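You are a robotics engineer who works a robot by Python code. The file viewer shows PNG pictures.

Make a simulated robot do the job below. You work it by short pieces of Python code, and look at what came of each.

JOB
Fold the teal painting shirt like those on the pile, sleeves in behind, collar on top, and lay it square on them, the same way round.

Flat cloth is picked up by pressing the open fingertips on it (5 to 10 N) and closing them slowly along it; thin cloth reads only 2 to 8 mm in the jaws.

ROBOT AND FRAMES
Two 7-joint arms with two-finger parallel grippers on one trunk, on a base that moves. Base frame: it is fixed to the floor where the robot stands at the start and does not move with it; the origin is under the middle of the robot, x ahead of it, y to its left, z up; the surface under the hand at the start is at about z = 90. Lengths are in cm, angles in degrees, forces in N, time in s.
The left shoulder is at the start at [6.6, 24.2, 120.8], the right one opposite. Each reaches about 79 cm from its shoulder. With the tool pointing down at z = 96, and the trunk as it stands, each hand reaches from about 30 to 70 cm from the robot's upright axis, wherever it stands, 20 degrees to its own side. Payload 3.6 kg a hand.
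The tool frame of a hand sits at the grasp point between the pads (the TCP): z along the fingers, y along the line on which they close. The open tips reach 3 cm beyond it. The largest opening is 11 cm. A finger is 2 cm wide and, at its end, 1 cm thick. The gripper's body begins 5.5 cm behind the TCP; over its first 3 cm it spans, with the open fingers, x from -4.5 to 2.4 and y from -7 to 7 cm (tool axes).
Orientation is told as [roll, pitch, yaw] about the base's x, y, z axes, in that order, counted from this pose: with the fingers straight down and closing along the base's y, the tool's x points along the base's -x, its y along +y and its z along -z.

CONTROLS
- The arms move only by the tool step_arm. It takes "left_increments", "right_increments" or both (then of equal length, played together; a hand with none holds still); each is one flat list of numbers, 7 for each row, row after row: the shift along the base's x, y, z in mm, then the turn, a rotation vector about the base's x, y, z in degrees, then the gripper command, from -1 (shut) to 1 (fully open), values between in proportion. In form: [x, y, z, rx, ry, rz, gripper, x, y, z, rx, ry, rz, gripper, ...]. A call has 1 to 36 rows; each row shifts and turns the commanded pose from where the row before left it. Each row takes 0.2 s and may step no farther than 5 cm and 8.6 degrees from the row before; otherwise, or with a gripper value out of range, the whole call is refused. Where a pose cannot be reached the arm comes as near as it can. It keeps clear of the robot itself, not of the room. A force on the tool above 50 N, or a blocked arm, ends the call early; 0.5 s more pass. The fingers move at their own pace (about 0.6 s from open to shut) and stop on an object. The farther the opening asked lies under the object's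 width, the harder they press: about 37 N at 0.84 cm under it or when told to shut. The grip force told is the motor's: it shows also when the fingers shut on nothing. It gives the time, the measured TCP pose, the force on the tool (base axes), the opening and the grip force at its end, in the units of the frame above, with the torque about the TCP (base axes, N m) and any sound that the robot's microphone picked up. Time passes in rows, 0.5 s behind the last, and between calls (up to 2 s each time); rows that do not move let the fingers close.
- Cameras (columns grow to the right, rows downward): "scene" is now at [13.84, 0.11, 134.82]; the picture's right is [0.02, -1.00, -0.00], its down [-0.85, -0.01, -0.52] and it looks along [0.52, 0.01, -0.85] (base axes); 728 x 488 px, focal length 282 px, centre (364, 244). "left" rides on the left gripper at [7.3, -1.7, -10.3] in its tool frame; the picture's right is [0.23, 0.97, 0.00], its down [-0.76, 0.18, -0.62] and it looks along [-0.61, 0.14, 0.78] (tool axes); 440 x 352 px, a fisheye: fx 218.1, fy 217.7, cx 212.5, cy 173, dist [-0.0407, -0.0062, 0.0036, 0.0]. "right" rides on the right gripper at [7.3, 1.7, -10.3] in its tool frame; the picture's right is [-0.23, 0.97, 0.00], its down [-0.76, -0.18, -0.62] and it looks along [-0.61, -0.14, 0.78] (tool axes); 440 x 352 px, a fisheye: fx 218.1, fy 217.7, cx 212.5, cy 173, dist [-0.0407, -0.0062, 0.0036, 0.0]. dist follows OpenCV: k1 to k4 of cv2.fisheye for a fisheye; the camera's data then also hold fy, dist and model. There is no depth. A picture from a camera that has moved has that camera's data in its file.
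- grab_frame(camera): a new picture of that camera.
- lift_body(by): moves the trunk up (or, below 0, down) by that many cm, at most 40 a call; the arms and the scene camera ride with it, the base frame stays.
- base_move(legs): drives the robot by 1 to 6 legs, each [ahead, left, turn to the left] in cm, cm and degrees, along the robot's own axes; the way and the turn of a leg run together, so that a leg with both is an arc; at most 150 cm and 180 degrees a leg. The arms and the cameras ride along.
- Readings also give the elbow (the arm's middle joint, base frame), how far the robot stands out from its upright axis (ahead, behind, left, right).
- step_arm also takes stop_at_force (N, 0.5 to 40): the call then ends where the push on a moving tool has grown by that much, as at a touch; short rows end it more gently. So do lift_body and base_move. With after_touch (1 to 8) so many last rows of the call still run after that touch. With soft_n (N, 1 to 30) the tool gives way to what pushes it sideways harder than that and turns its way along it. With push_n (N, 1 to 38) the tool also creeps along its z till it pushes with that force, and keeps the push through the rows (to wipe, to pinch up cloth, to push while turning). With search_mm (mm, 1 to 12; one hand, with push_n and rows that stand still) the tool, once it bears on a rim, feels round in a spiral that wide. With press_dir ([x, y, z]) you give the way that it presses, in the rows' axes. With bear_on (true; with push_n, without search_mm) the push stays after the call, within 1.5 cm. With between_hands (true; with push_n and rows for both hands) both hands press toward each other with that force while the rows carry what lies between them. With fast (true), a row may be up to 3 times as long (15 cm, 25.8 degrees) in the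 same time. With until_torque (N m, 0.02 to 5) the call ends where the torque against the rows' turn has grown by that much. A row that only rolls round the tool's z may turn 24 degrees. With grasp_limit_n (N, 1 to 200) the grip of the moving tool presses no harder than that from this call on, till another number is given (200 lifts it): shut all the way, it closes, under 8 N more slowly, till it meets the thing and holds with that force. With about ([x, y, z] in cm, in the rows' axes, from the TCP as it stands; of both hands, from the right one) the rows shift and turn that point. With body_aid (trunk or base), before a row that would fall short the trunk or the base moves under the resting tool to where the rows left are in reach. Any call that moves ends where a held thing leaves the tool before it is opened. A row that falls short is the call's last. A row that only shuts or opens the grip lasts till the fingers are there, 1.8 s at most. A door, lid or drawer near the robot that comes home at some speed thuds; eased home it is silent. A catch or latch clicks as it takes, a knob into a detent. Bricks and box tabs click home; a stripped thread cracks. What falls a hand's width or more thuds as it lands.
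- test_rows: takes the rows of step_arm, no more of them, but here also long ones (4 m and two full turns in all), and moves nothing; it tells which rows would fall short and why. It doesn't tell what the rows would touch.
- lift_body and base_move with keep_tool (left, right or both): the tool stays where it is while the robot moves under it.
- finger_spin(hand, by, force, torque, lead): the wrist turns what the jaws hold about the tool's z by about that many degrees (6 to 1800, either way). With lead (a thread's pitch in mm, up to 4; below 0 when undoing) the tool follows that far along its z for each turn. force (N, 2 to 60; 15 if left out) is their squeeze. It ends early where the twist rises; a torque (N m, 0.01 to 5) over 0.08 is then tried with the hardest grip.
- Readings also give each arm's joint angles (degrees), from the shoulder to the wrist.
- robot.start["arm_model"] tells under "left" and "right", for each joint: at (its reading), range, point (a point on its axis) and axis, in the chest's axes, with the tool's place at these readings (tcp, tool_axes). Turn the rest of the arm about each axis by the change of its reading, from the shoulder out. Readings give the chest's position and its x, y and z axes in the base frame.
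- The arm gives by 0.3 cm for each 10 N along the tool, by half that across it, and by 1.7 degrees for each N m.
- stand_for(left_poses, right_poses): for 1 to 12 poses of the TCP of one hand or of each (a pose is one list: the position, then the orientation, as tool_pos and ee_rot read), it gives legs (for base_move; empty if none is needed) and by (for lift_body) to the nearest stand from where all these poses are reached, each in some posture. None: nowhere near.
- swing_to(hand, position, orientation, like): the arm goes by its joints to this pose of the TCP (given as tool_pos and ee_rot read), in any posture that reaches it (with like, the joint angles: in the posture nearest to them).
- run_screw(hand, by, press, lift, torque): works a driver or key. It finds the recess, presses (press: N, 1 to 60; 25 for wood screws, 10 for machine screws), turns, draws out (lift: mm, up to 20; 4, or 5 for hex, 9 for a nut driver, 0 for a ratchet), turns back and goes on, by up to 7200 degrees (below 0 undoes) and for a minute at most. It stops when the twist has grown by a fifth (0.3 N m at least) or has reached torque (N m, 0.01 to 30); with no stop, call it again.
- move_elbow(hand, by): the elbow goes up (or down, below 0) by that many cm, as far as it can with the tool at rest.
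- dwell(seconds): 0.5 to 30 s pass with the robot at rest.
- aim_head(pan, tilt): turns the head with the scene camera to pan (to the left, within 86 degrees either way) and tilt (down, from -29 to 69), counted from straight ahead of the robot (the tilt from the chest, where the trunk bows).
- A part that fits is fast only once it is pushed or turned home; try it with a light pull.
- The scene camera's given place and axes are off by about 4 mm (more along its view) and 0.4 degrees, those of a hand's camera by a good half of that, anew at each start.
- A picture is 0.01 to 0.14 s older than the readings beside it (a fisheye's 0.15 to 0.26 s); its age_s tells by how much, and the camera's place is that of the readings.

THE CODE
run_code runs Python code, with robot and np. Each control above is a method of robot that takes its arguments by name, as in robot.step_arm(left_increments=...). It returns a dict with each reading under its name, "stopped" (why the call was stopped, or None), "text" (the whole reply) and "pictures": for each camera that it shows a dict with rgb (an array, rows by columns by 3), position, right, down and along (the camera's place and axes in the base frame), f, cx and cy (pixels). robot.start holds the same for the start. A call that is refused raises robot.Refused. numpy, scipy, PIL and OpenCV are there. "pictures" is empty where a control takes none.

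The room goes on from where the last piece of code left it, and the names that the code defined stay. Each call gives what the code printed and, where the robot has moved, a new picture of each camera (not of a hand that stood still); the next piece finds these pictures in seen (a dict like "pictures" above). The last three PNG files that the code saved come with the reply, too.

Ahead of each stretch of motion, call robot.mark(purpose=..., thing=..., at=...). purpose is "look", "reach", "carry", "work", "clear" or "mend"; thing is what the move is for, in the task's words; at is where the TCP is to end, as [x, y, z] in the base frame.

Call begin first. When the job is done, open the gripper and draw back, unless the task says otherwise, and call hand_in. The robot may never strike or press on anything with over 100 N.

Request:
begin()

```text
The code runs in /workdir/runs/start0.
t: 0.0
left_tool_pos: [43.86, 15.49, 123.06]
left_ee_rot: [0.2, 0.2, 0.0]
left_force: [0.0, 0.0, 0.0]
left_ft_torque: [0.0, 0.0, 0.0]
left_gripper_width: 10.98
left_grip_force: 0.1
left_joint angles: [134.7, 34.5, -100.3, 97.9, 162.9, -120.3, 103.7]
left_elbow: [28.6, 39.5, 137.01]
right_tool_pos: [41.49, -23.33, 119.2]
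right_ee_rot: [-0.2, 0.2, -0.5]
right_force: [0.0, 0.0, 0.0]
right_ft_torque: [0.0, 0.0, 0.0]
right_gripper_width: 10.98
right_grip_force: 0.1
right_joint angles: [125.6, 51.0, -92.3, 110.5, -111.8, 128.1, -163.6]
right_elbow: [25.91, -46.58, 131.11]
trunk travel left (down, up): [-32.4, 43.9]
robot x, y, heading: [0.1, -0.16, -0.0]
stands out: [50.0, 27.0, 46.0, 53.0]
chest position: [4.62, -0.0, 121.04]
chest axes: [[0.9918, 0.0, -0.1275], [0.0, 1.0, 0.0], [0.1275, 0.0, 0.9918]]
head pan, tilt: [1.0, 58.7]
at 0 s; pictures: scene, right, left
```

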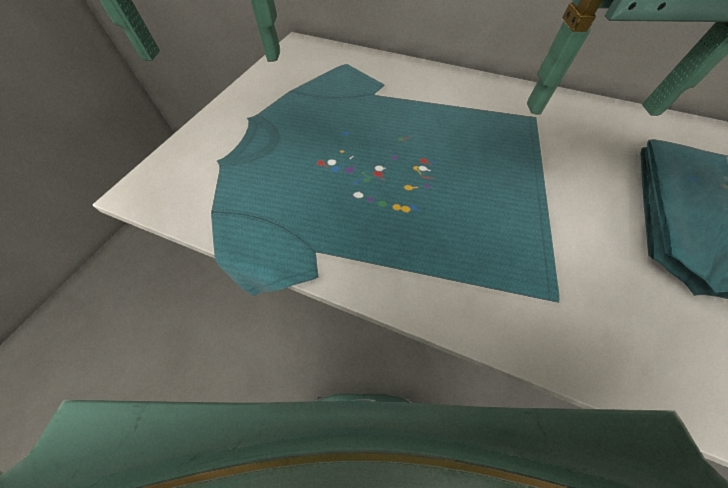

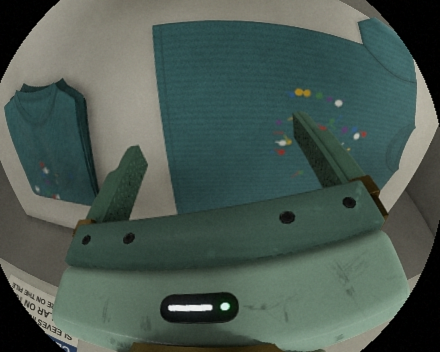

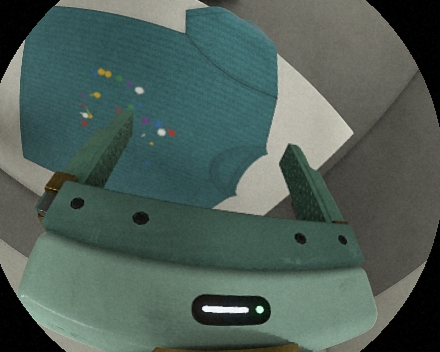

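```python
import cv2, os
from PIL import Image
print(os.getcwd())
print({k:(v if k not in('pictures','text') else None) for k,v in robot.start.items()})
P=robot.start['pictures']
for k,v in P.items():
    print(k,{a:b for a,b in v.items() if a!='rgb'})
    Image.fromarray(v['rgb']).resize((v['rgb'].shape[1]*2 if k=='scene' else v['rgb'].shape[1]*3, v['rgb'].shape[0]*2 if k=='scene' else v['rgb'].shape[0]*3),Image.LANCZOS).save(f'{k}0.png')
```

```text
/workdir/runs/start0
{'stopped': None, 'text': None, 't': 0.0, 'left_tool_pos': [43.86, 15.49, 123.06], 'left_ee_rot': [0.2, 0.2, 0.0], 'left_force': [0.0, 0.0, 0.0], 'left_ft_torque': [0.0, 0.0, 0.0], 'left_gripper_width': 10.98, 'left_grip_force': 0.1, 'left_joint angles': [134.7, 34.5, -100.3, 97.9, 162.9, -120.3, 103.7], 'left_elbow': [28.6, 39.5, 137.01], 'right_tool_pos': [41.49, -23.33, 119.2], 'right_ee_rot': [-0.2, 0.2, -0.5], 'right_force': [0.0, 0.0, 0.0], 'right_ft_torque': [0.0, 0.0, 0.0], 'right_gripper_width': 10.98, 'right_grip_force': 0.1, 'right_joint angles': [125.6, 51.0, -92.3, 110.5, -111.8, 128.1, -163.6], 'right_elbow': [25.91, -46.58, 131.11], 'trunk travel left (down, up)': [-32.4, 43.9], 'robot x, y, heading': [0.1, -0.16, -0.0], 'stands out': [50.0, 27.0, 46.0, 53.0], 'chest position': [4.62, -0.0, 121.04], 'chest axes': [[0.9918, 0.0, -0.1275], [0.0, 1.0, 0.0], [0.1275, 0.0, 0.9918]], 'head pan, tilt': [1.0, 58.7], 'pictures': None, 'arm_model': {'left': {'at': [134.66, 34.53, -100.35, 97.91, 162.92, -120.34, 103.66], 'range': [[-66.0, 170.0], [-23.0, 147.0], [-147.0, 147.0], [2.0, 144.0], [-164.0, 164.0], [-164.0, 164.0], [-172.0, 172.0]], 'point': [[1.94, 17.37, 0.02], [1.94, 24.18, 0.02], [7.42, 29.48, 5.44], [21.74, 39.5, 18.87], [27.67, 32.69, 22.32], [36.23, 15.44, 25.89], [36.91, 15.46,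 20.43]], 'axis': [[0.0, -1.0, 0.0], [-0.7032, 0.0, 0.711], [-0.5858, -0.5668, -0.5793], [0.6194, 0.1479, -0.771], [-0.4371, 0.8808, -0.1821], [-0.8972, 0.2037, 0.3919], [-0.1246, -0.0026, 0.9922]], 'slides': [False, False, False, False, False, False, False], 'tcp': [38.59, 15.49, 7.04], 'tool_axes': [[-0.9922, 0.0007, -0.1246], [0.0003, 1.0, 0.0027], [0.1246, 0.0026, -0.9922]]}, 'right': {'at': [125.63, 50.98, -92.26, 110.49, -111.75, 128.1, -163.59], 'range': [[-66.0, 170.0], [-23.0, 147.0], [-147.0, 147.0], [2.0, 144.0], [-164.0, 164.0], [-164.0, 164.0], [-172.0, 172.0]], 'point': [[1.94, -17.36, 0.02], [1.94, -24.17, 0.02], [6.72, -31.44, 3.46], [19.8, -46.57, 12.7], [25.86, -40.12, 16.58], [34.35, -23.25, 21.78], [35.03, -23.27, 16.32]], 'axis': [[0.0, -1.0, 0.0], [0.583, 0.0, -0.8125], [0.5115, -0.7769, 0.3671], [-0.5577, 0.0248, 0.8297], [0.4334, 0.8612, 0.2655], [-0.1737, 0.8311, -0.5284], [0.1238, -0.0031, -0.9923]], 'slides': [False, False, False, False, False, False, False], 'tcp': [36.7, -23.31, 2.93], 'tool_axes': [[-0.9923, 0.0083, -0.1238], [0.0086, 1.0, -0.0021], [0.1238, -0.0031, -0.9923]]}}}
scene {'position': array([1.3840e+01, 1.1000e-01, 1.3482e+02]), 'right': array([ 1.720e-02, -9.999e-01, -1.000e-04]), 'down': array([-0.8549, -0.0147, -0.5186]), 'along': array([ 0.5185,  0.009 , -0.855 ]), 'f': 282.0, 'cx': 364.0, 'cy': 244.0, 'age_s': 0.046}
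right {'position': array([ 34.17, -21.56, 129.54]), 'right': array([ 0.2348,  0.972 , -0.0038]), 'down': array([ 0.7626, -0.1819,  0.6208]), 'along': array([ 0.6027, -0.1487, -0.784 ]), 'f': 218.1, 'cx': 212.5, 'cy': 173.0, 'fy': 217.7, 'dist': array([-0.0407, -0.0062,  0.0036,  0.    ]), 'model': 'fisheye', 'age_s': 0.209}
left {'position': array([ 36.57,  13.79, 133.39]), 'right': array([-0.227 ,  0.9739,  0.0034]), 'down': array([0.7637, 0.1759, 0.6212]), 'along': array([ 0.6043,  0.1436, -0.7837]), 'f': 218.1, 'cx': 212.5, 'cy': 173.0, 'fy': 217.7, 'dist': array([-0.0407, -0.0062,  0.0036,  0.    ]), 'model': 'fisheye', 'age_s': 0.18}
at 0 s; pictures: scene0.png, right0.png, left0.png
```

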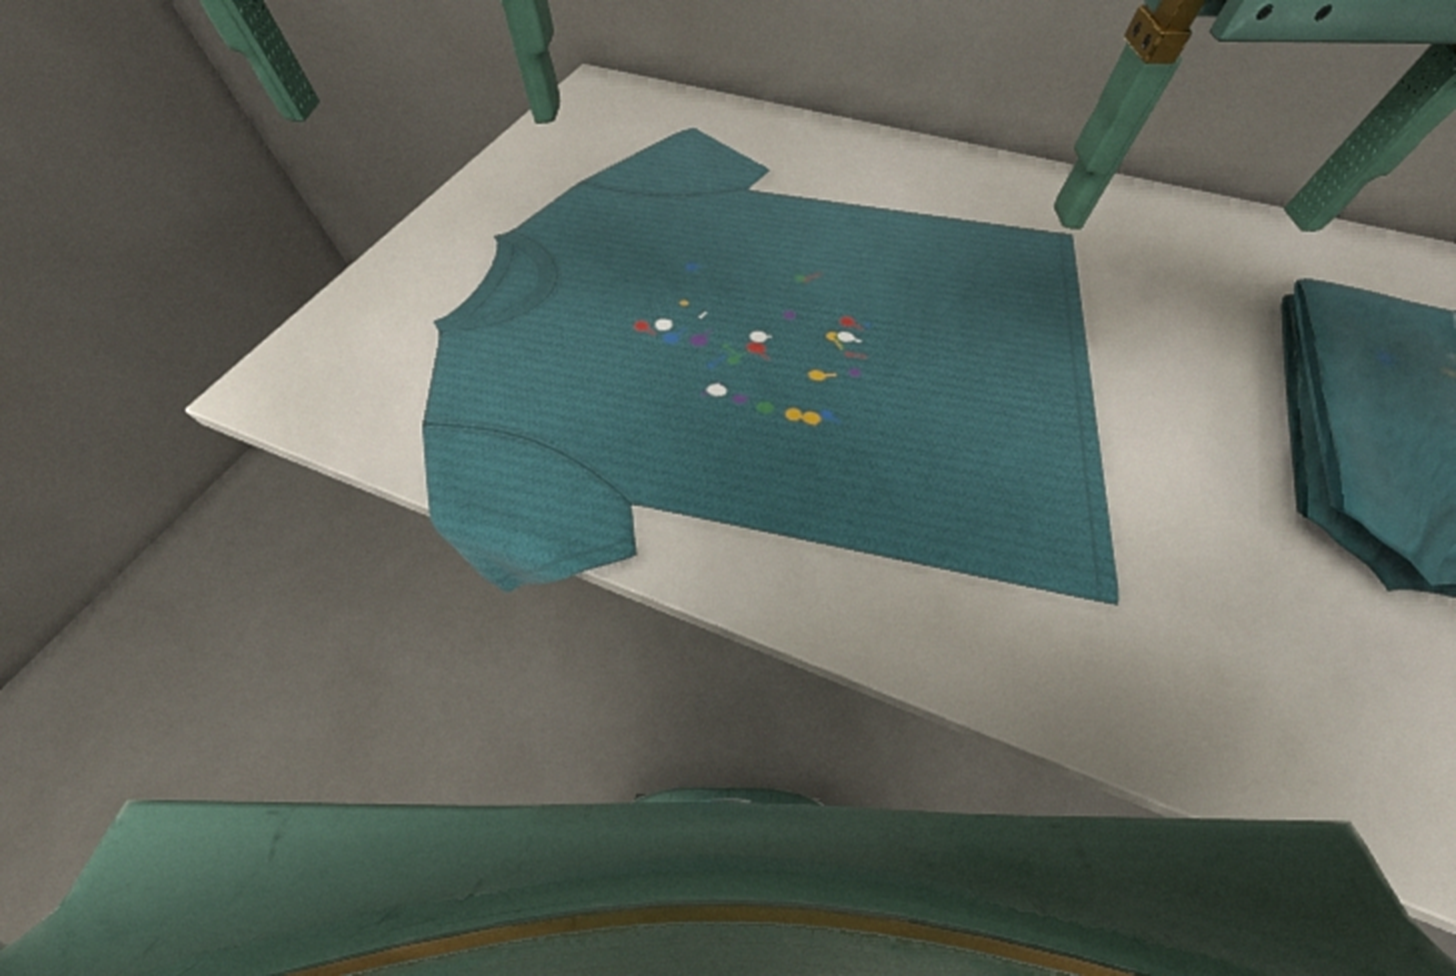

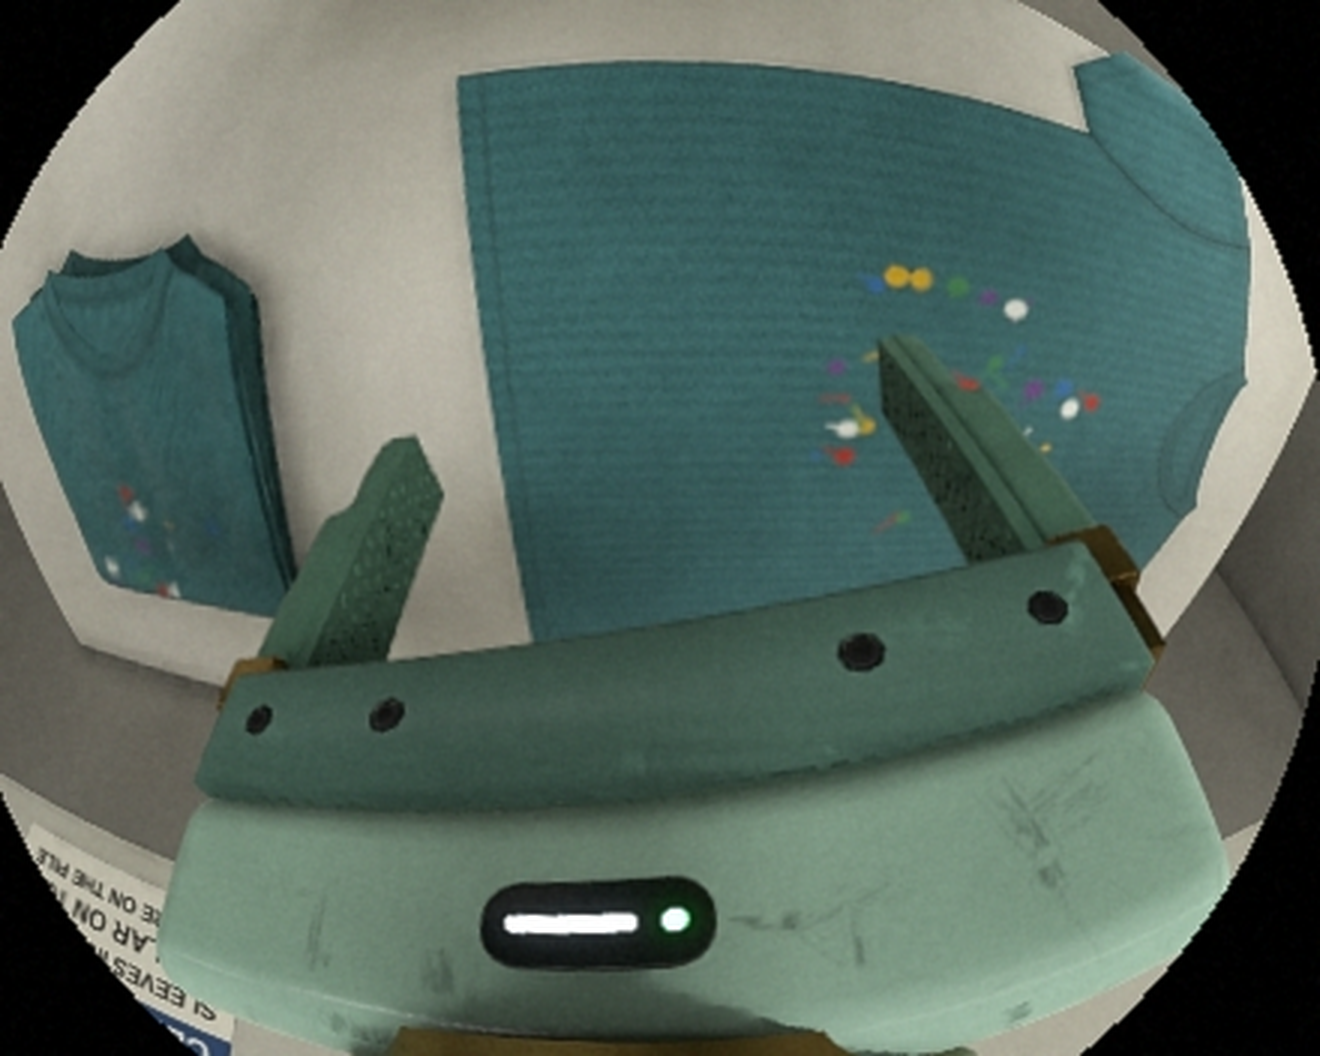

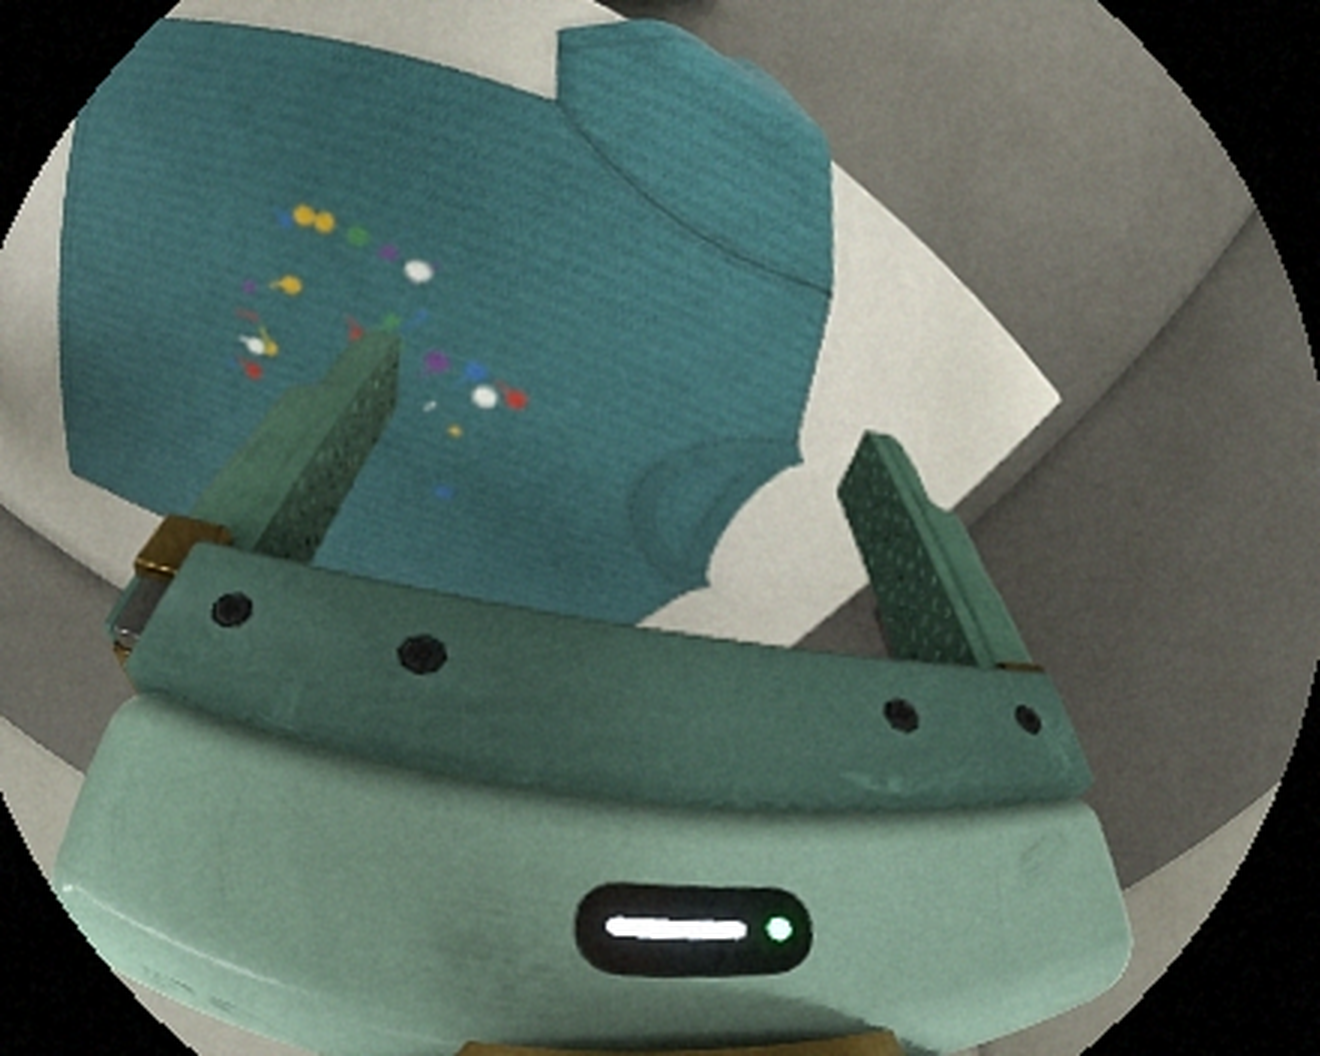

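```python
def proj(cam,Pts):
    Pts=np.asarray(Pts,float)
    d=Pts-cam['position']
    x=d@cam['right'];y=d@cam['down'];z=d@cam['along']
    if cam.get('model')=='fisheye':
        r=np.hypot(x,y);th=np.arctan2(r,z);k=cam['dist']
        td=th*(1+k[0]*th**2+k[1]*th**4+k[2]*th**6+k[3]*th**8)
        s=td/np.maximum(r,1e-9)
        return np.stack([cam['cx']+cam['f']*x*s,cam['cy']+cam['fy']*y*s],-1)
    z=np.where(z>0.01,z,np.nan)
    return np.stack([cam['cx']+cam['f']*x/z,cam['cy']+cam['f']*y/z],-1)
def ray(cam,u,v):
    if cam.get('model')=='fisheye':
        a=(u-cam['cx'])/cam['f'];b=(v-cam['cy'])/cam['fy'];td=np.hypot(a,b);k=cam['dist'];th=td
        for _ in range(20): th=td/(1+k[0]*th**2+k[1]*th**4+k[2]*th**6+k[3]*th**8)
        s=np.sin(th)/max(td,1e-9)
        d=a*s*cam['right']+b*s*cam['down']+np.cos(th)*cam['along']
    else:
        d=(u-cam['cx'])/cam['f']*cam['right']+(v-cam['cy'])/cam['f']*cam['down']+cam['along']
    return d/np.linalg.norm(d)
def hit(cam,u,v,z=90):
    d=ray(cam,u,v);return cam['position']+d*(z-cam['position'][2])/d[2]
def tri(obs):
    A=np.zeros((3,3));b=np.zeros(3)
    for cam,u,v in obs:
        d=ray(cam,u,v);M=np.eye(3)-np.outer(d,d);A+=M;b+=M@cam['position']
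    p=np.linalg.solve(A,b)
    return p,[float(np.linalg.norm(np.cross(p-c['position'],ray(c,u,v)))) for c,u,v in obs]
def top(cam,name,z=90,xr=(0,100),yr=(-80,70),s=9):
    xs=np.arange(xr[1],xr[0],-1/s);ys=np.arange(yr[1],yr[0],-1/s)
    X,Y=np.meshgrid(xs,ys,indexing='ij')
    uv=proj(cam,np.stack([X,Y,np.full_like(X,z)],-1)).astype(np.float32)
    uv=np.nan_to_num(uv,nan=-5)
    im=cv2.remap(cam['rgb'],uv[...,0],uv[...,1],cv2.INTER_CUBIC)
    for x in range(int(np.ceil(xr[0]/10)*10),int(xr[1])+1,10):
        r=int((xr[1]-x)*s);cv2.line(im,(0,r),(im.shape[1],r),(255,255,0),1);cv2.putText(im,str(x),(2,r-2),0,0.5,(255,0,0),1)
    for y in range(int(np.ceil(yr[0]/10)*10),int(yr[1])+1,10):
        c=int((yr[1]-y)*s);cv2.line(im,(c,0),(c,im.shape[0]),(255,255,0),1);cv2.putText(im,str(y),(c+2,14),0,0.5,(255,0,0),1)
    Image.fromarray(im).save(name);return im
def up(cam,name,k=2,box=None):
    im=Image.fromarray(cam['rgb'])
    if box: im=im.crop(box)
    im.resize((im.width*k,im.height*k),Image.LANCZOS).save(name)
S0=P['scene'];R0=P['right'];L0=P['left']
print(tri([(S0,716/2,390/2),(R0,1016/3,309/3),(L0,418/3,271/3)]))
print(tri([(S0,663/2,325/2),(R0,1069/3,408/3),(L0,484/3,397/3)]))
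print(tri([(S0,186/2,410/2),(L0,1060/3,399/3)]))
top(S0,'top0.png')
robot.mark(purpose='look',thing='pile of folded shirts',at=robot.start['right_tool_pos'])
r=robot.aim_head(pan=-40,tilt=45)
print(r['text'])
S1=r['pictures'].get('scene') or robot.grab_frame(camera='scene')['pictures']['scene']
up(S1,'s1.png');top(S1,'top1.png')
```

```text
(array([52.04666229,  1.71690803, 90.40905825]), [0.47591597954527104, 0.3255337121445924, 0.38806377382714763])
(array([61.38151649,  7.78263231, 90.29539708]), [0.5932268109090961, 0.36645672592495826, 0.3829914312637235])
(array([48.13954005, 53.61745909, 91.49918698]), [0.17921469579696275, 0.1792146957969634])
t: 1.5
left_tool_pos: [43.86, 15.51, 123.09]
left_ee_rot: [0.2, 0.2, 0.0]
left_force: [0.1, -0.1, 0.1]
left_ft_torque: [0.02, 0.02, 0.0]
left_gripper_width: 10.98
left_grip_force: 0.0
left_joint angles: [134.7, 34.5, -100.4, 97.9, 163.0, -120.4, 103.6]
left_elbow: [28.6, 39.5, 137.01]
right_tool_pos: [41.51, -23.35, 119.21]
right_ee_rot: [-0.2, 0.3, -0.5]
right_force: [0.0, 0.4, 0.0]
right_ft_torque: [-0.05, 0.0, 0.0]
right_gripper_width: 10.98
right_grip_force: 0.1
right_joint angles: [125.7, 51.0, -92.3, 110.4, -111.8, 128.1, -163.7]
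right_elbow: [25.91, -46.58, 131.11]
trunk travel left (down, up): [-32.4, 43.9]
robot x, y, heading: [0.1, -0.16, -0.0]
stands out: [50.0, 27.0, 46.0, 53.0]
chest position: [4.63, -0.0, 121.04]
chest axes: [[0.9918, 0.0, -0.1275], [0.0, 1.0, 0.0], [0.1275, 0.0, 0.9918]]
head pan, tilt: [-40.1, 44.9]
at 1 s; pictures: scene, top0.png, s1.png, top1.png
```

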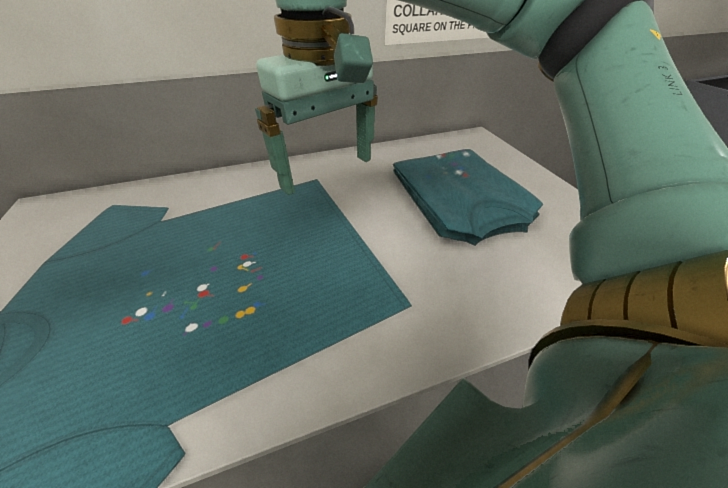

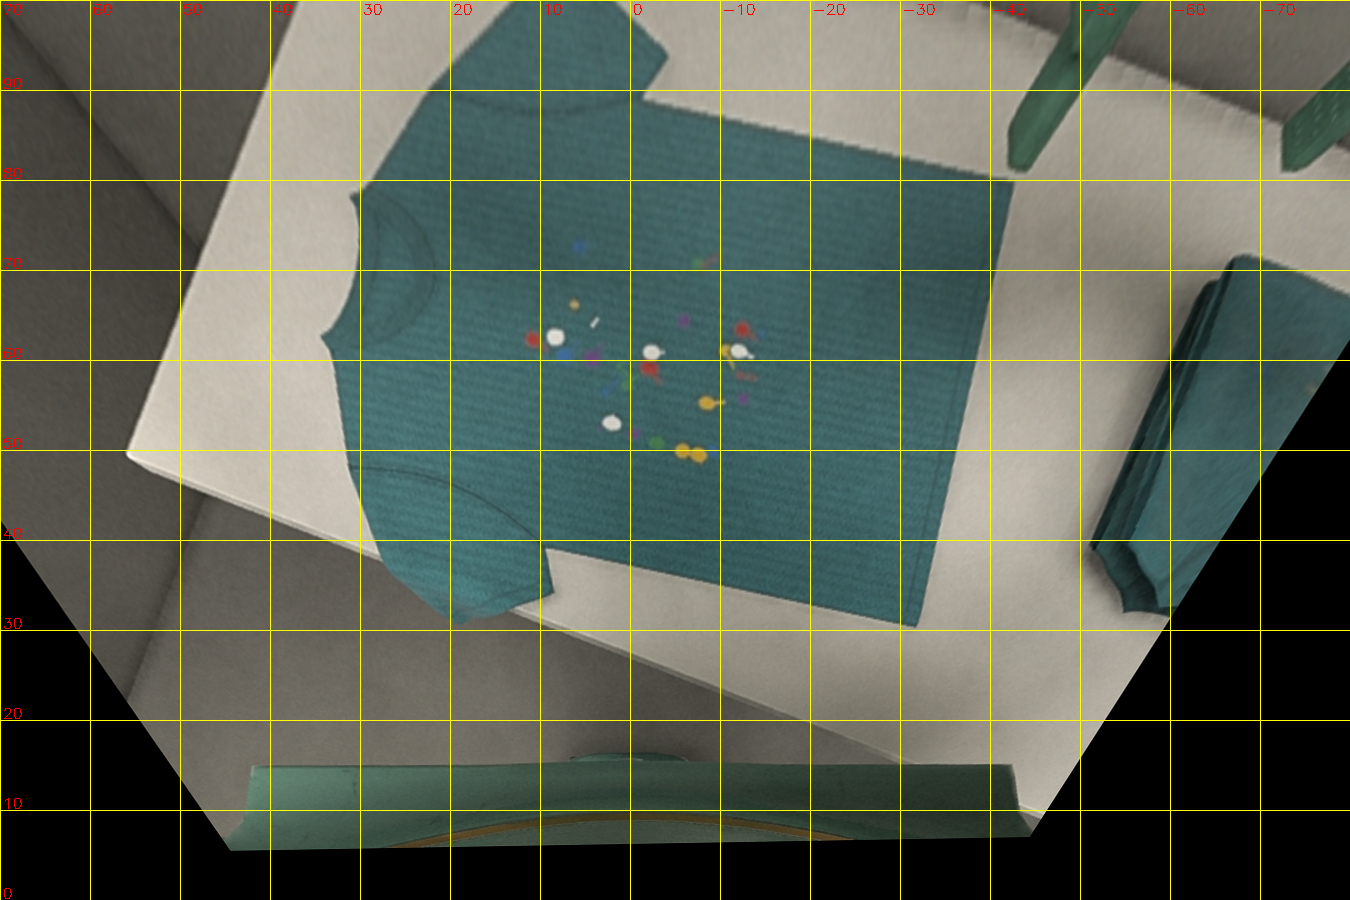

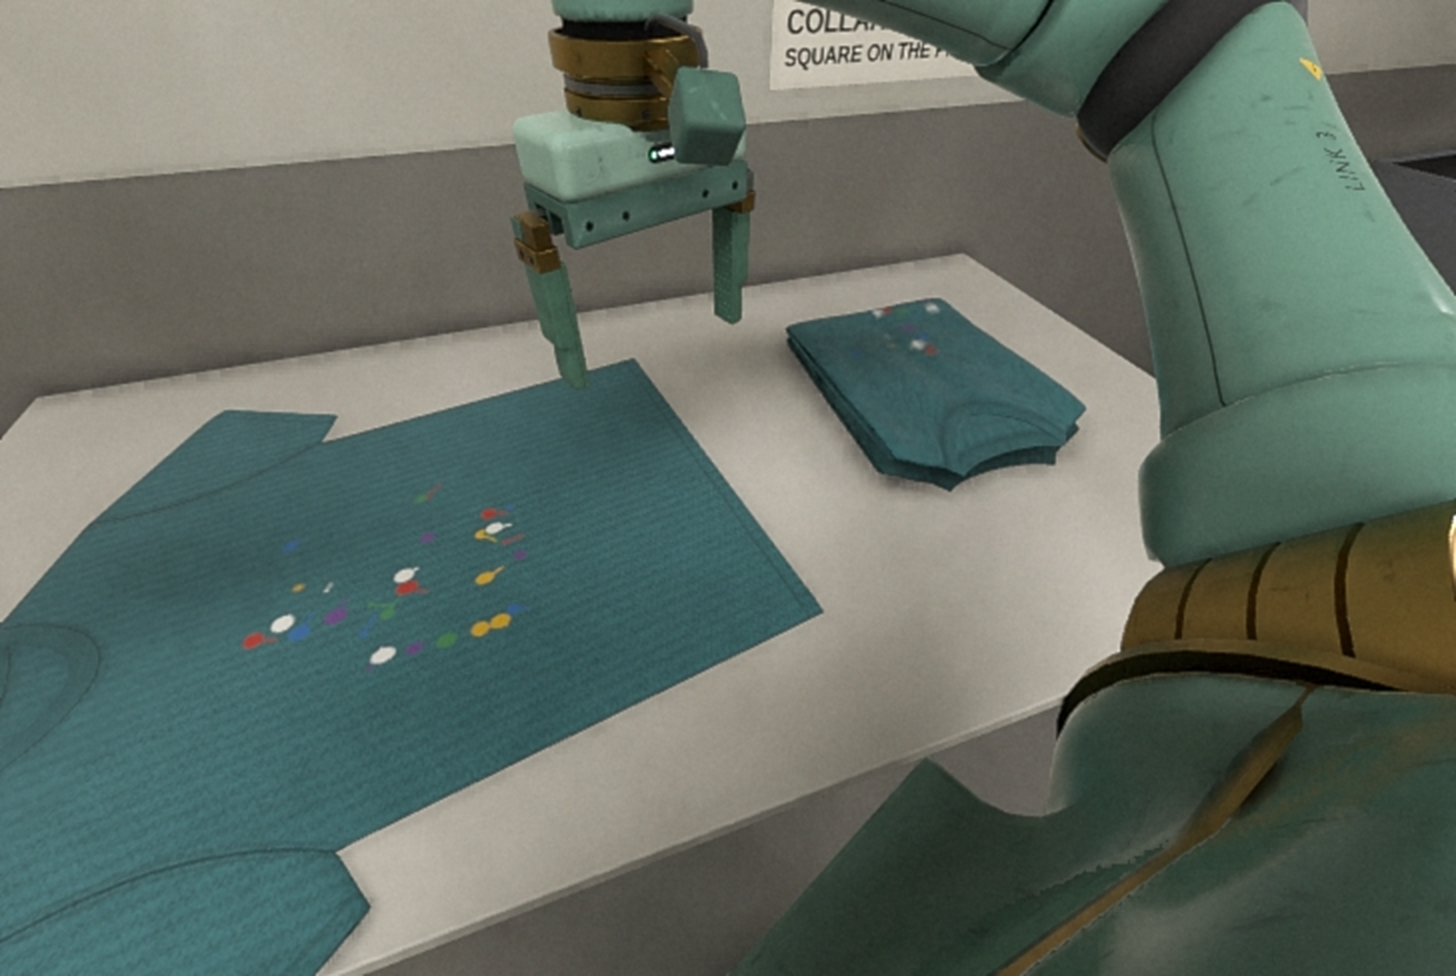

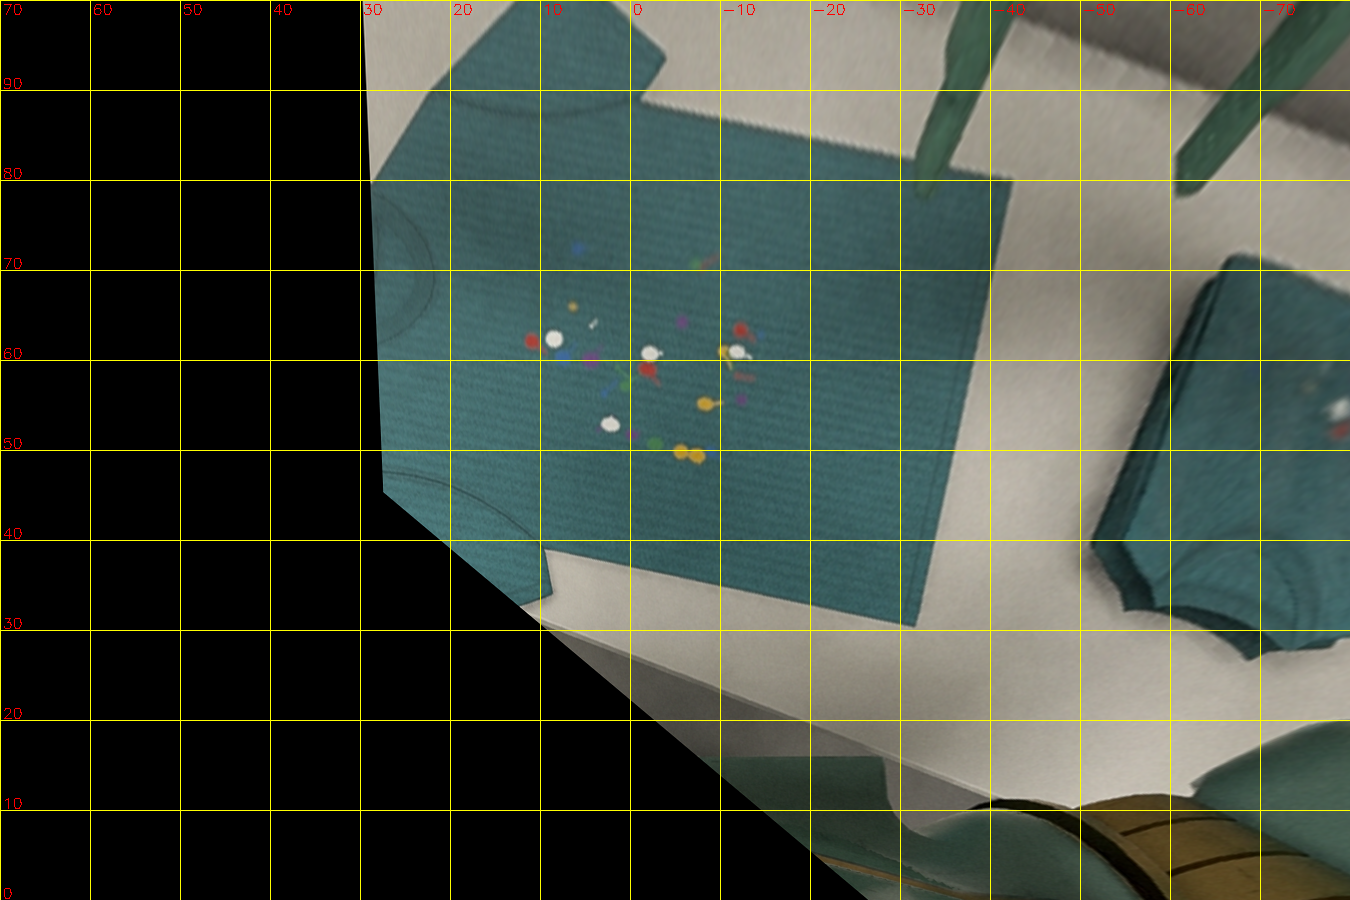

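```python
up(S1,'a.png',7,(380,135,560,260))
up(R0,'b.png',8,(0,65,120,220))
top(S1,'c.png',z=92,xr=(0,95),yr=(-120,-30),s=10)
```

```text
at 1 s; pictures: a.png, b.png, c.png
```

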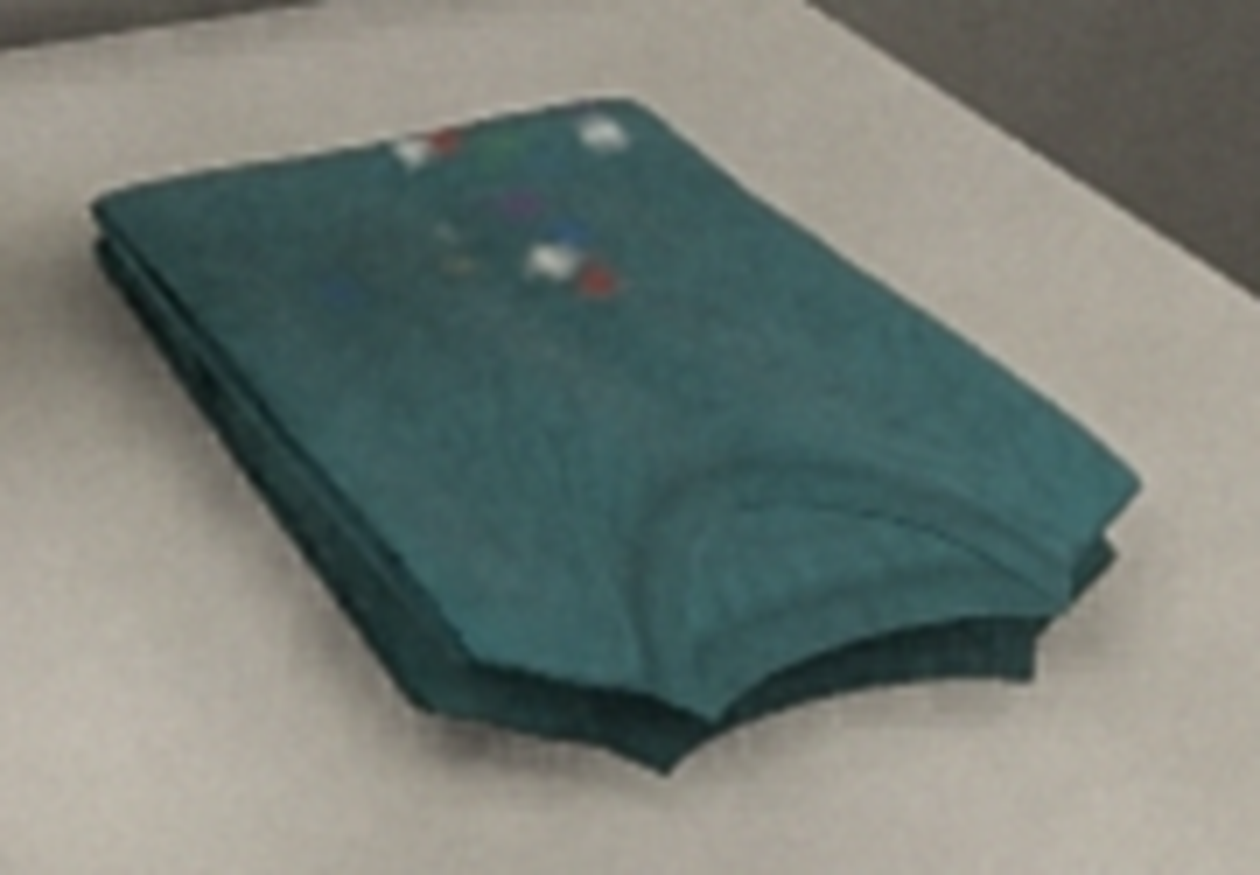

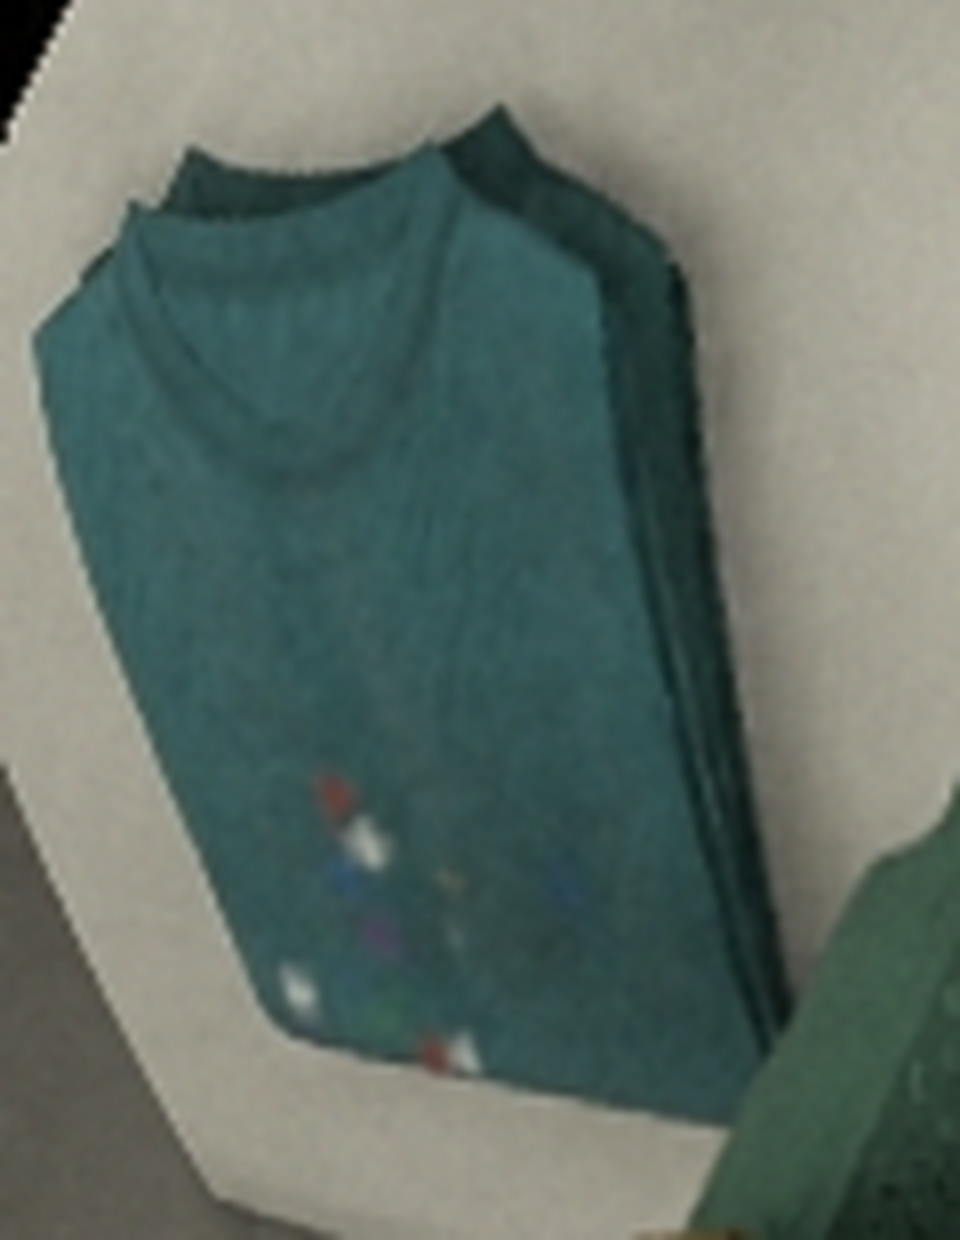

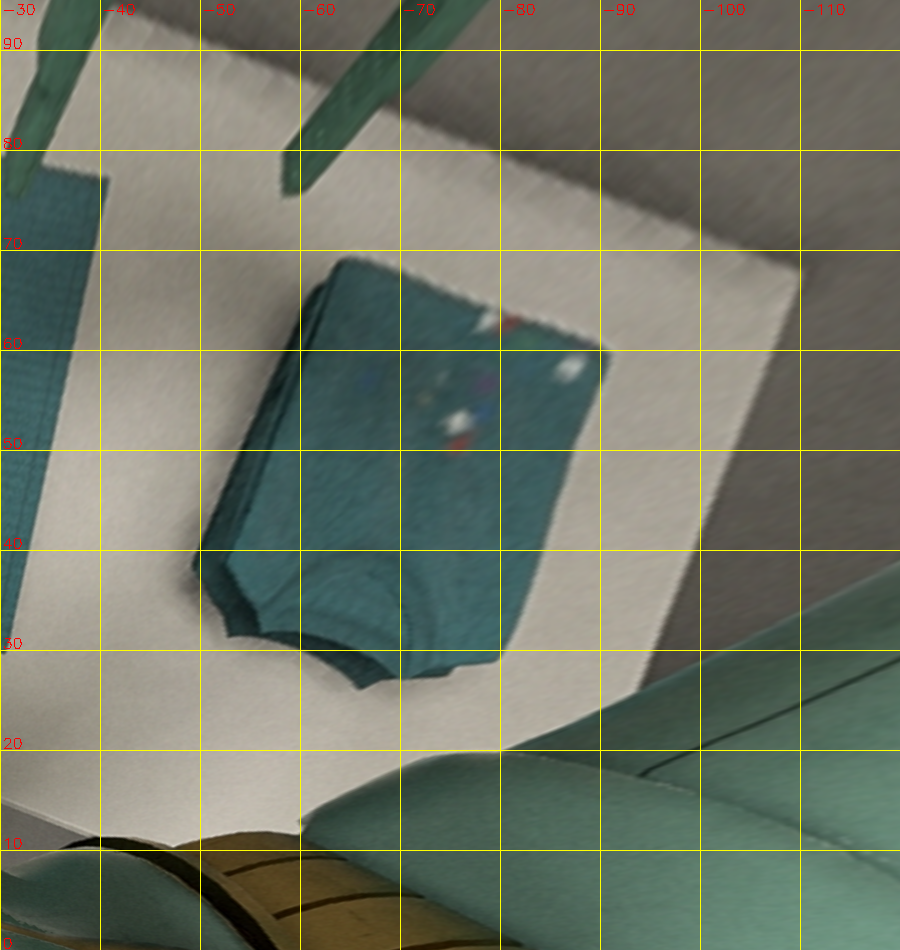

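```python
np.set_printoptions(precision=2,suppress=True)
def A(u,v):return (S1,380+u/7-0.5,135+v/7-0.5)
def B(u,v):return (R0,0+u/8-0.5,65+v/8-0.5)
pp={'neckL':(A(715,725),B(437,143)),'neckR':(A(1068,612),B(132,200)),'shL':(A(470,660),B(597,270)),'shR':(A(1142,485),B(33,340)),
'white':(A(550,262),B(368,845)),'red':(A(597,281),B(335,795)),'white2':(A(602,132),B(298,988)),'farR':(A(635,100),B(280,1030)),
'neckL2':(A(667,775),B(502,103)),'neckR2':(A(1033,682),B(192,147)),'red2':(A(440,142),B(433,1053))}
for k,o in pp.items():
    p,e=tri(list(o));print(k,p,np.round(e,2))
for k,uv in {'farL':(92,205),'farR':(635,100),'shL':(470,660),'shR':(1142,485),'neckL':(715,725),'neckR':(1068,612)}.items():
    print(k,[hit(*A(*uv),z=z) for z in (93,94,95)])
sh={'neckN':(435,322),'neckF':(496,236),'shN':(423,425),'shF':(580,183),'pitN':(632,503),'pitF':(750,190),'hemN':(1118,604),'hemF':(1072,235),'cuffN_in':(636,553),'cuffF_in':(769,170),'cuffF_out':(694,127),'cuffN_out':(508,591),
'tabNL':(186,410),'tabFL':(583,64),'tabN':(1160,810)}
SH={k:hit(S0,u/2-.25,v/2-.25,90.3) for k,(u,v) in sh.items()}
for k,v in SH.items():print(k,v)
print('tabFR',hit(S1,965/2,254/2,90),'tabN',hit(S1,1060/2,698/2,90),hit(S1,330/2,970/2,90))
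```

```text
neckL [ 31.47 -55.23  92.48] [0.15 0.15]
neckR [ 26.57 -67.88  93.48] [0.16 0.16]
shL [ 36.95 -49.1   95.28] [0.12 0.12]
shR [ 27.9  -74.79  94.7 ] [0.11 0.11]
white [ 49.13 -68.98  96.15] [0.07 0.07]
red [ 47.06 -69.07  96.18] [0.12 0.12]
white2 [ 52.71 -76.64  97.52] [0.19 0.19]
farR [ 55.44 -83.6   95.58] [0.29 0.29]
neckL2 [ 31.52 -53.21  91.53] [0.08 0.08]
neckR2 [ 26.22 -66.62  91.29] [0.18 0.18]
red2 [ 56.63 -71.21  97.49] [0.02 0.02]
farL [array([ 67.77, -62.61,  93.  ]), array([ 66.52, -61.3 ,  94.  ]), array([ 65.27, -59.99,  95.  ])]
farR [array([ 58.32, -89.18,  93.  ]), array([ 57.29, -87.26,  94.  ]), array([ 56.25, -85.34,  95.  ])]
shL [array([ 38.26, -51.35,  93.  ]), array([ 37.69, -50.29,  94.  ]), array([ 37.12, -49.24,  95.  ])]
shR [array([ 28.51, -77.84,  93.  ]), array([ 28.16, -76.17,  94.  ]), array([ 27.81, -74.51,  95.  ])]
neckL [array([ 31.25, -54.85,  93.  ]), array([ 30.84, -53.72,  94.  ]), array([ 30.43, -52.58,  95.  ])]
neckR [array([ 26.73, -68.87,  93.  ]), array([ 26.42, -67.41,  94.  ]), array([ 26.11, -65.96,  95.  ])]
neckN [62.17 33.96 90.3 ]
neckF [77.76 30.69 90.3 ]
shN [47.68 30.98 90.3 ]
shF [89.61 21.84 90.3 ]
pitN [39.15  9.32 90.3 ]
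pitF [88.35 -1.53 90.3 ]
hemN [ 30.3  -31.59  90.3 ]
hemF [ 79.21 -42.36  90.3 ]
cuffN_in [34.19  8.45 90.3 ]
cuffF_in [93.24 -4.21 90.3 ]
cuffF_out [104.6    6.89  90.3 ]
cuffN_out [30.56 18.74 90.3 ]
tabNL [49.16 55.44 90.3 ]
tabFL [124.75  26.75  90.3 ]
tabN [ 15.56 -29.46  90.3 ]
tabFR [  69.36 -114.58   90.  ] tabN [ 11.43 -40.77  90.  ] [32.26 11.51 90.  ]
at 1 s; pictures: none, as the robot has not moved
```

```python
from scipy.spatial.transform import Rotation as Rot
O=(SH['hemN']+SH['hemF'])[:2]/2
n=(SH['hemF']-SH['hemN']+SH['pitF']-SH['pitN'])[:2];n/=np.linalg.norm(n);a=np.array([-n[1],n[0]])
print(O,n,a,np.degrees(np.arctan2(n[1],n[0])))
for k,v in SH.items():print(k,np.round([(v[:2]-O)@n,(v[:2]-O)@a],1))
def st(s,t,z):return [*(O+s*n+t*a),z]
for nm,(L,R) in {
 'near':([st(-13.5,65.5,93)+[0,0,-12]],[st(-13.5,2.5,93)+[0,0,-12]]),
 'near90':([st(-13.5,65.5,93)+[0,0,-102]],[st(-13.5,2.5,93)+[0,0,78]]),
 'far90':([st(13.5,65.5,93)+[0,0,-102]],[st(13.5,2.5,93)+[0,0,78]]),
 'pile':([[64,-61,99,0,0,70]],[[56,-83,99,0,0,70]]),
 'pile2':([[64,-61,99,0,0,-110]],[[56,-83,99,0,0,70]]),
}.items():
    try: print(nm,robot.stand_for(left_poses=L,right_poses=R))
    except Exception as e: print(nm,e)
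```

```text
[ 54.75 -36.98] [ 0.98 -0.22] [0.22 0.98] -12.426233853826595
neckN [-8.  70.9]
neckF [ 7.9 71. ]
shN [-21.5  64.8]
shF [21.4 64.9]
pitN [-25.2  41.9]
pitF [25.2 41.9]
hemN [-25.  -0.]
hemF [25.  0.]
cuffN_in [-29.9  39.9]
cuffF_in [30.5 40.3]
cuffF_out [39.2 53.6]
cuffN_out [-35.6  49.2]
tabNL [-25.3  89.1]
tabFL [54.6 77.3]
tabN [-39.9  -1.1]
near {'stopped': None, 'text': 'legs: []\nby: -10.0', 'legs': [], 'by': -10.0, 'pictures': {}}
near90 {'stopped': None, 'text': 'legs: []\nby: -10.0', 'legs': [], 'by': -10.0, 'pictures': {}}
far90 {'stopped': None, 'text': 'legs: [[22.5, 7.5, 0.0], [0.0, 0.0, -15.0]]\nby: 10.0', 'legs': [[22.5, 7.5, 0.0], [0.0, 0.0, -15.0]], 'by': 10.0, 'pictures': {}}
pile {'stopped': None, 'text': 'legs: None\nby: None', 'legs': None, 'by': None, 'pictures': {}}
pile2 {'stopped': None, 'text': 'legs: None\nby: None', 'legs': None, 'by': None, 'pictures': {}}
at 1 s; pictures: scene
```

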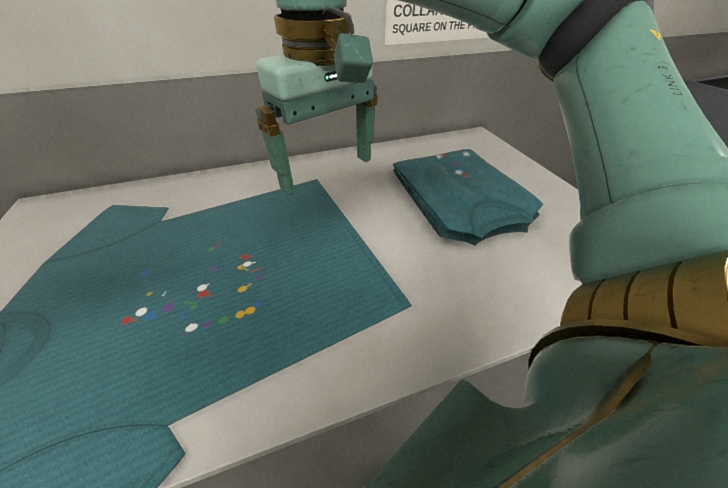

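```python
BASE=np.diag([-1.,1,-1])
def Rm(rpy): return Rot.from_euler('xyz',rpy,degrees=True).as_matrix()@BASE
def rpy_of(M): return Rot.from_matrix(M@BASE).as_euler('xyz',degrees=True)
last=r
def pose(h): return np.array(last[h+'_tool_pos'],float),Rm(last[h+'_ee_rot'])
def row(p0,R0_,p1,R1,g): return [*((np.array(p1)-p0)*10),*Rot.from_matrix(R1@R0_.T).as_rotvec(degrees=True),g]
p,R=pose('left')
for x in (62,66,70,74,78,82):
    t=robot.test_rows(left_increments=row(p,R,[x,20,99],Rm([0,0,0]),1))
    print(x,t['text'])
```

```text
62 every row is in reach
66 every row is in reach
70 left hand would fall short: row 1 (row 1: the arm is stretched; short by 4.5 cm and 0.0 degrees; the last pose is in reach with the trunk moved by -15.0 cm; with body_aid the robot looks for a place from which the rows are in reach)
74 left hand would fall short: row 1 (row 1: the arm is stretched; short by 9.6 cm and 0.0 degrees; no clear posture reaches the last pose from here; it does with the base 10.0 cm ahead and 0.0 to the left and the trunk moved by -15.0; with body_aid the robot looks for a place from which the rows are in reach)
78 left hand would fall short: row 1 (row 1: the arm is stretched; short by 14.3 cm and 0.0 degrees; no clear posture reaches the last pose from here; it does with the base 20.0 cm ahead and 0.0 to the left; with body_aid the robot looks for a place from which the rows are in reach)
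82 left hand would fall short: row 1 (row 1: the arm is stretched; short by 18.8 cm and 0.0 degrees; no clear posture reaches the last pose from here; it does with the base 20.0 cm ahead and 0.0 to the left; with body_aid the robot looks for a place from which the rows are in reach)
at 1 s; pictures: scene
```

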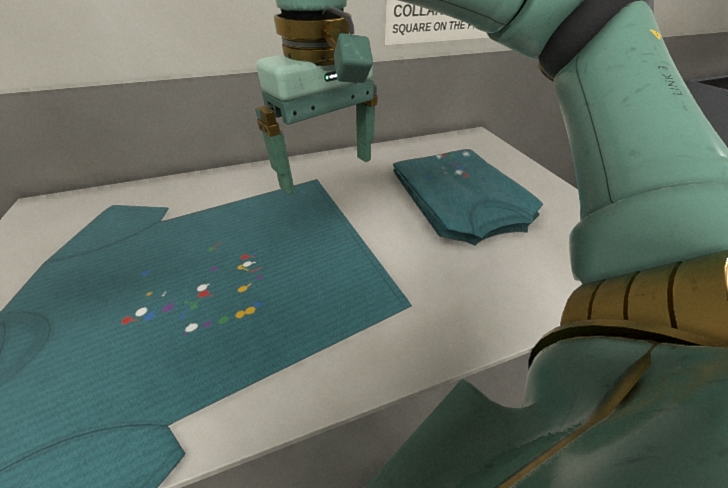

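```python
HEAD=np.degrees(np.arctan2(n[1],n[0]))
def to_st(p): return np.array([(np.array(p)[:2]-O)@n,(np.array(p)[:2]-O)@a])
goal=np.array(st(-58.2,33.8,0))[:2]-np.array([0.1,-0.16])
h2=np.radians(HEAD/2)
leg=[goal[0]*np.cos(h2)+goal[1]*np.sin(h2),-goal[0]*np.sin(h2)+goal[1]*np.cos(h2),HEAD]
print(goal,leg)
robot.mark(purpose='reach',thing='teal painting shirt',at=st(-13.8,65,93))
last=robot.base_move(legs=[[float(x) for x in leg]])
print(last['stopped'])
last=robot.aim_head(pan=0,tilt=60)
print(last['text'])
def topst(cam,name,z=90.3,sr=(-45,45),tr=(-15,90),k=12,grid=True):
    ss=np.arange(sr[1],sr[0],-1/k);ts=np.arange(tr[1],tr[0],-1/k)
    S,T=np.meshgrid(ss,ts,indexing='ij')
    XY=O+S[...,None]*n+T[...,None]*a
    uv=np.nan_to_num(proj(cam,np.concatenate([XY,np.full_like(S,z)[...,None]],-1)).astype(np.float32),nan=-5)
    im=cv2.remap(cam['rgb'],uv[...,0],uv[...,1],cv2.INTER_CUBIC)
    ov=im.copy()
    for x in range(int(np.ceil(sr[0]/10)*10),int(sr[1])+1,10):
        r_=int((sr[1]-x)*k);cv2.line(ov,(0,r_),(im.shape[1],r_),(255,255,0),1);cv2.putText(im,str(x),(2,r_-2),0,0.5,(255,0,0),2)
    for y in range(int(np.ceil(tr[0]/10)*10),int(tr[1])+1,10):
        c=int((tr[1]-y)*k);cv2.line(ov,(c,0),(c,im.shape[0]),(255,255,0),1);cv2.putText(im,str(y),(c+2,14),0,0.5,(255,0,0),2)
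    im=cv2.addWeighted(im,.6,ov,.4,0)
    Image.fromarray(im).save(name)
def grab(c): return robot.grab_frame(camera=c)['pictures'][c]
S2=grab('scene');topst(S2,'t.png')
```

```text
[5.09 8.71] [np.float64(4.115497379305959), np.float64(9.212779772225144), np.float64(-12.426233853826595)]
None
t: 4.7
left_tool_pos: [51.44, 14.89, 123.08]
left_ee_rot: [0.2, 0.2, -12.2]
left_force: [-0.1, 0.1, 0.0]
left_ft_torque: [-0.01, -0.02, 0.0]
left_gripper_width: 10.98
left_grip_force: 0.1
left_joint angles: [134.7, 34.5, -100.4, 97.9, 163.0, -120.4, 103.6]
left_elbow: [41.51, 41.6, 137.0]
right_tool_pos: [40.96, -22.56, 119.23]
right_ee_rot: [-0.2, 0.3, -12.6]
right_force: [0.0, 0.2, 0.1]
right_ft_torque: [-0.03, -0.01, -0.01]
right_gripper_width: 10.98
right_grip_force: 0.1
right_joint angles: [125.7, 51.0, -92.3, 110.4, -111.8, 128.1, -163.7]
right_elbow: [20.8, -41.99, 131.09]
trunk travel left (down, up): [-32.4, 43.9]
robot x, y, heading: [5.21, 9.01, -12.1]
stands out: [50.0, 31.0, 46.0, 53.0]
chest position: [9.83, 7.99, 121.02]
chest axes: [[0.9697, -0.2083, -0.1275], [0.21, 0.9777, 0.0], [0.1247, -0.0268, 0.9918]]
head pan, tilt: [0.0, 59.9]
at 5 s; pictures: scene, right, left, t.png
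```

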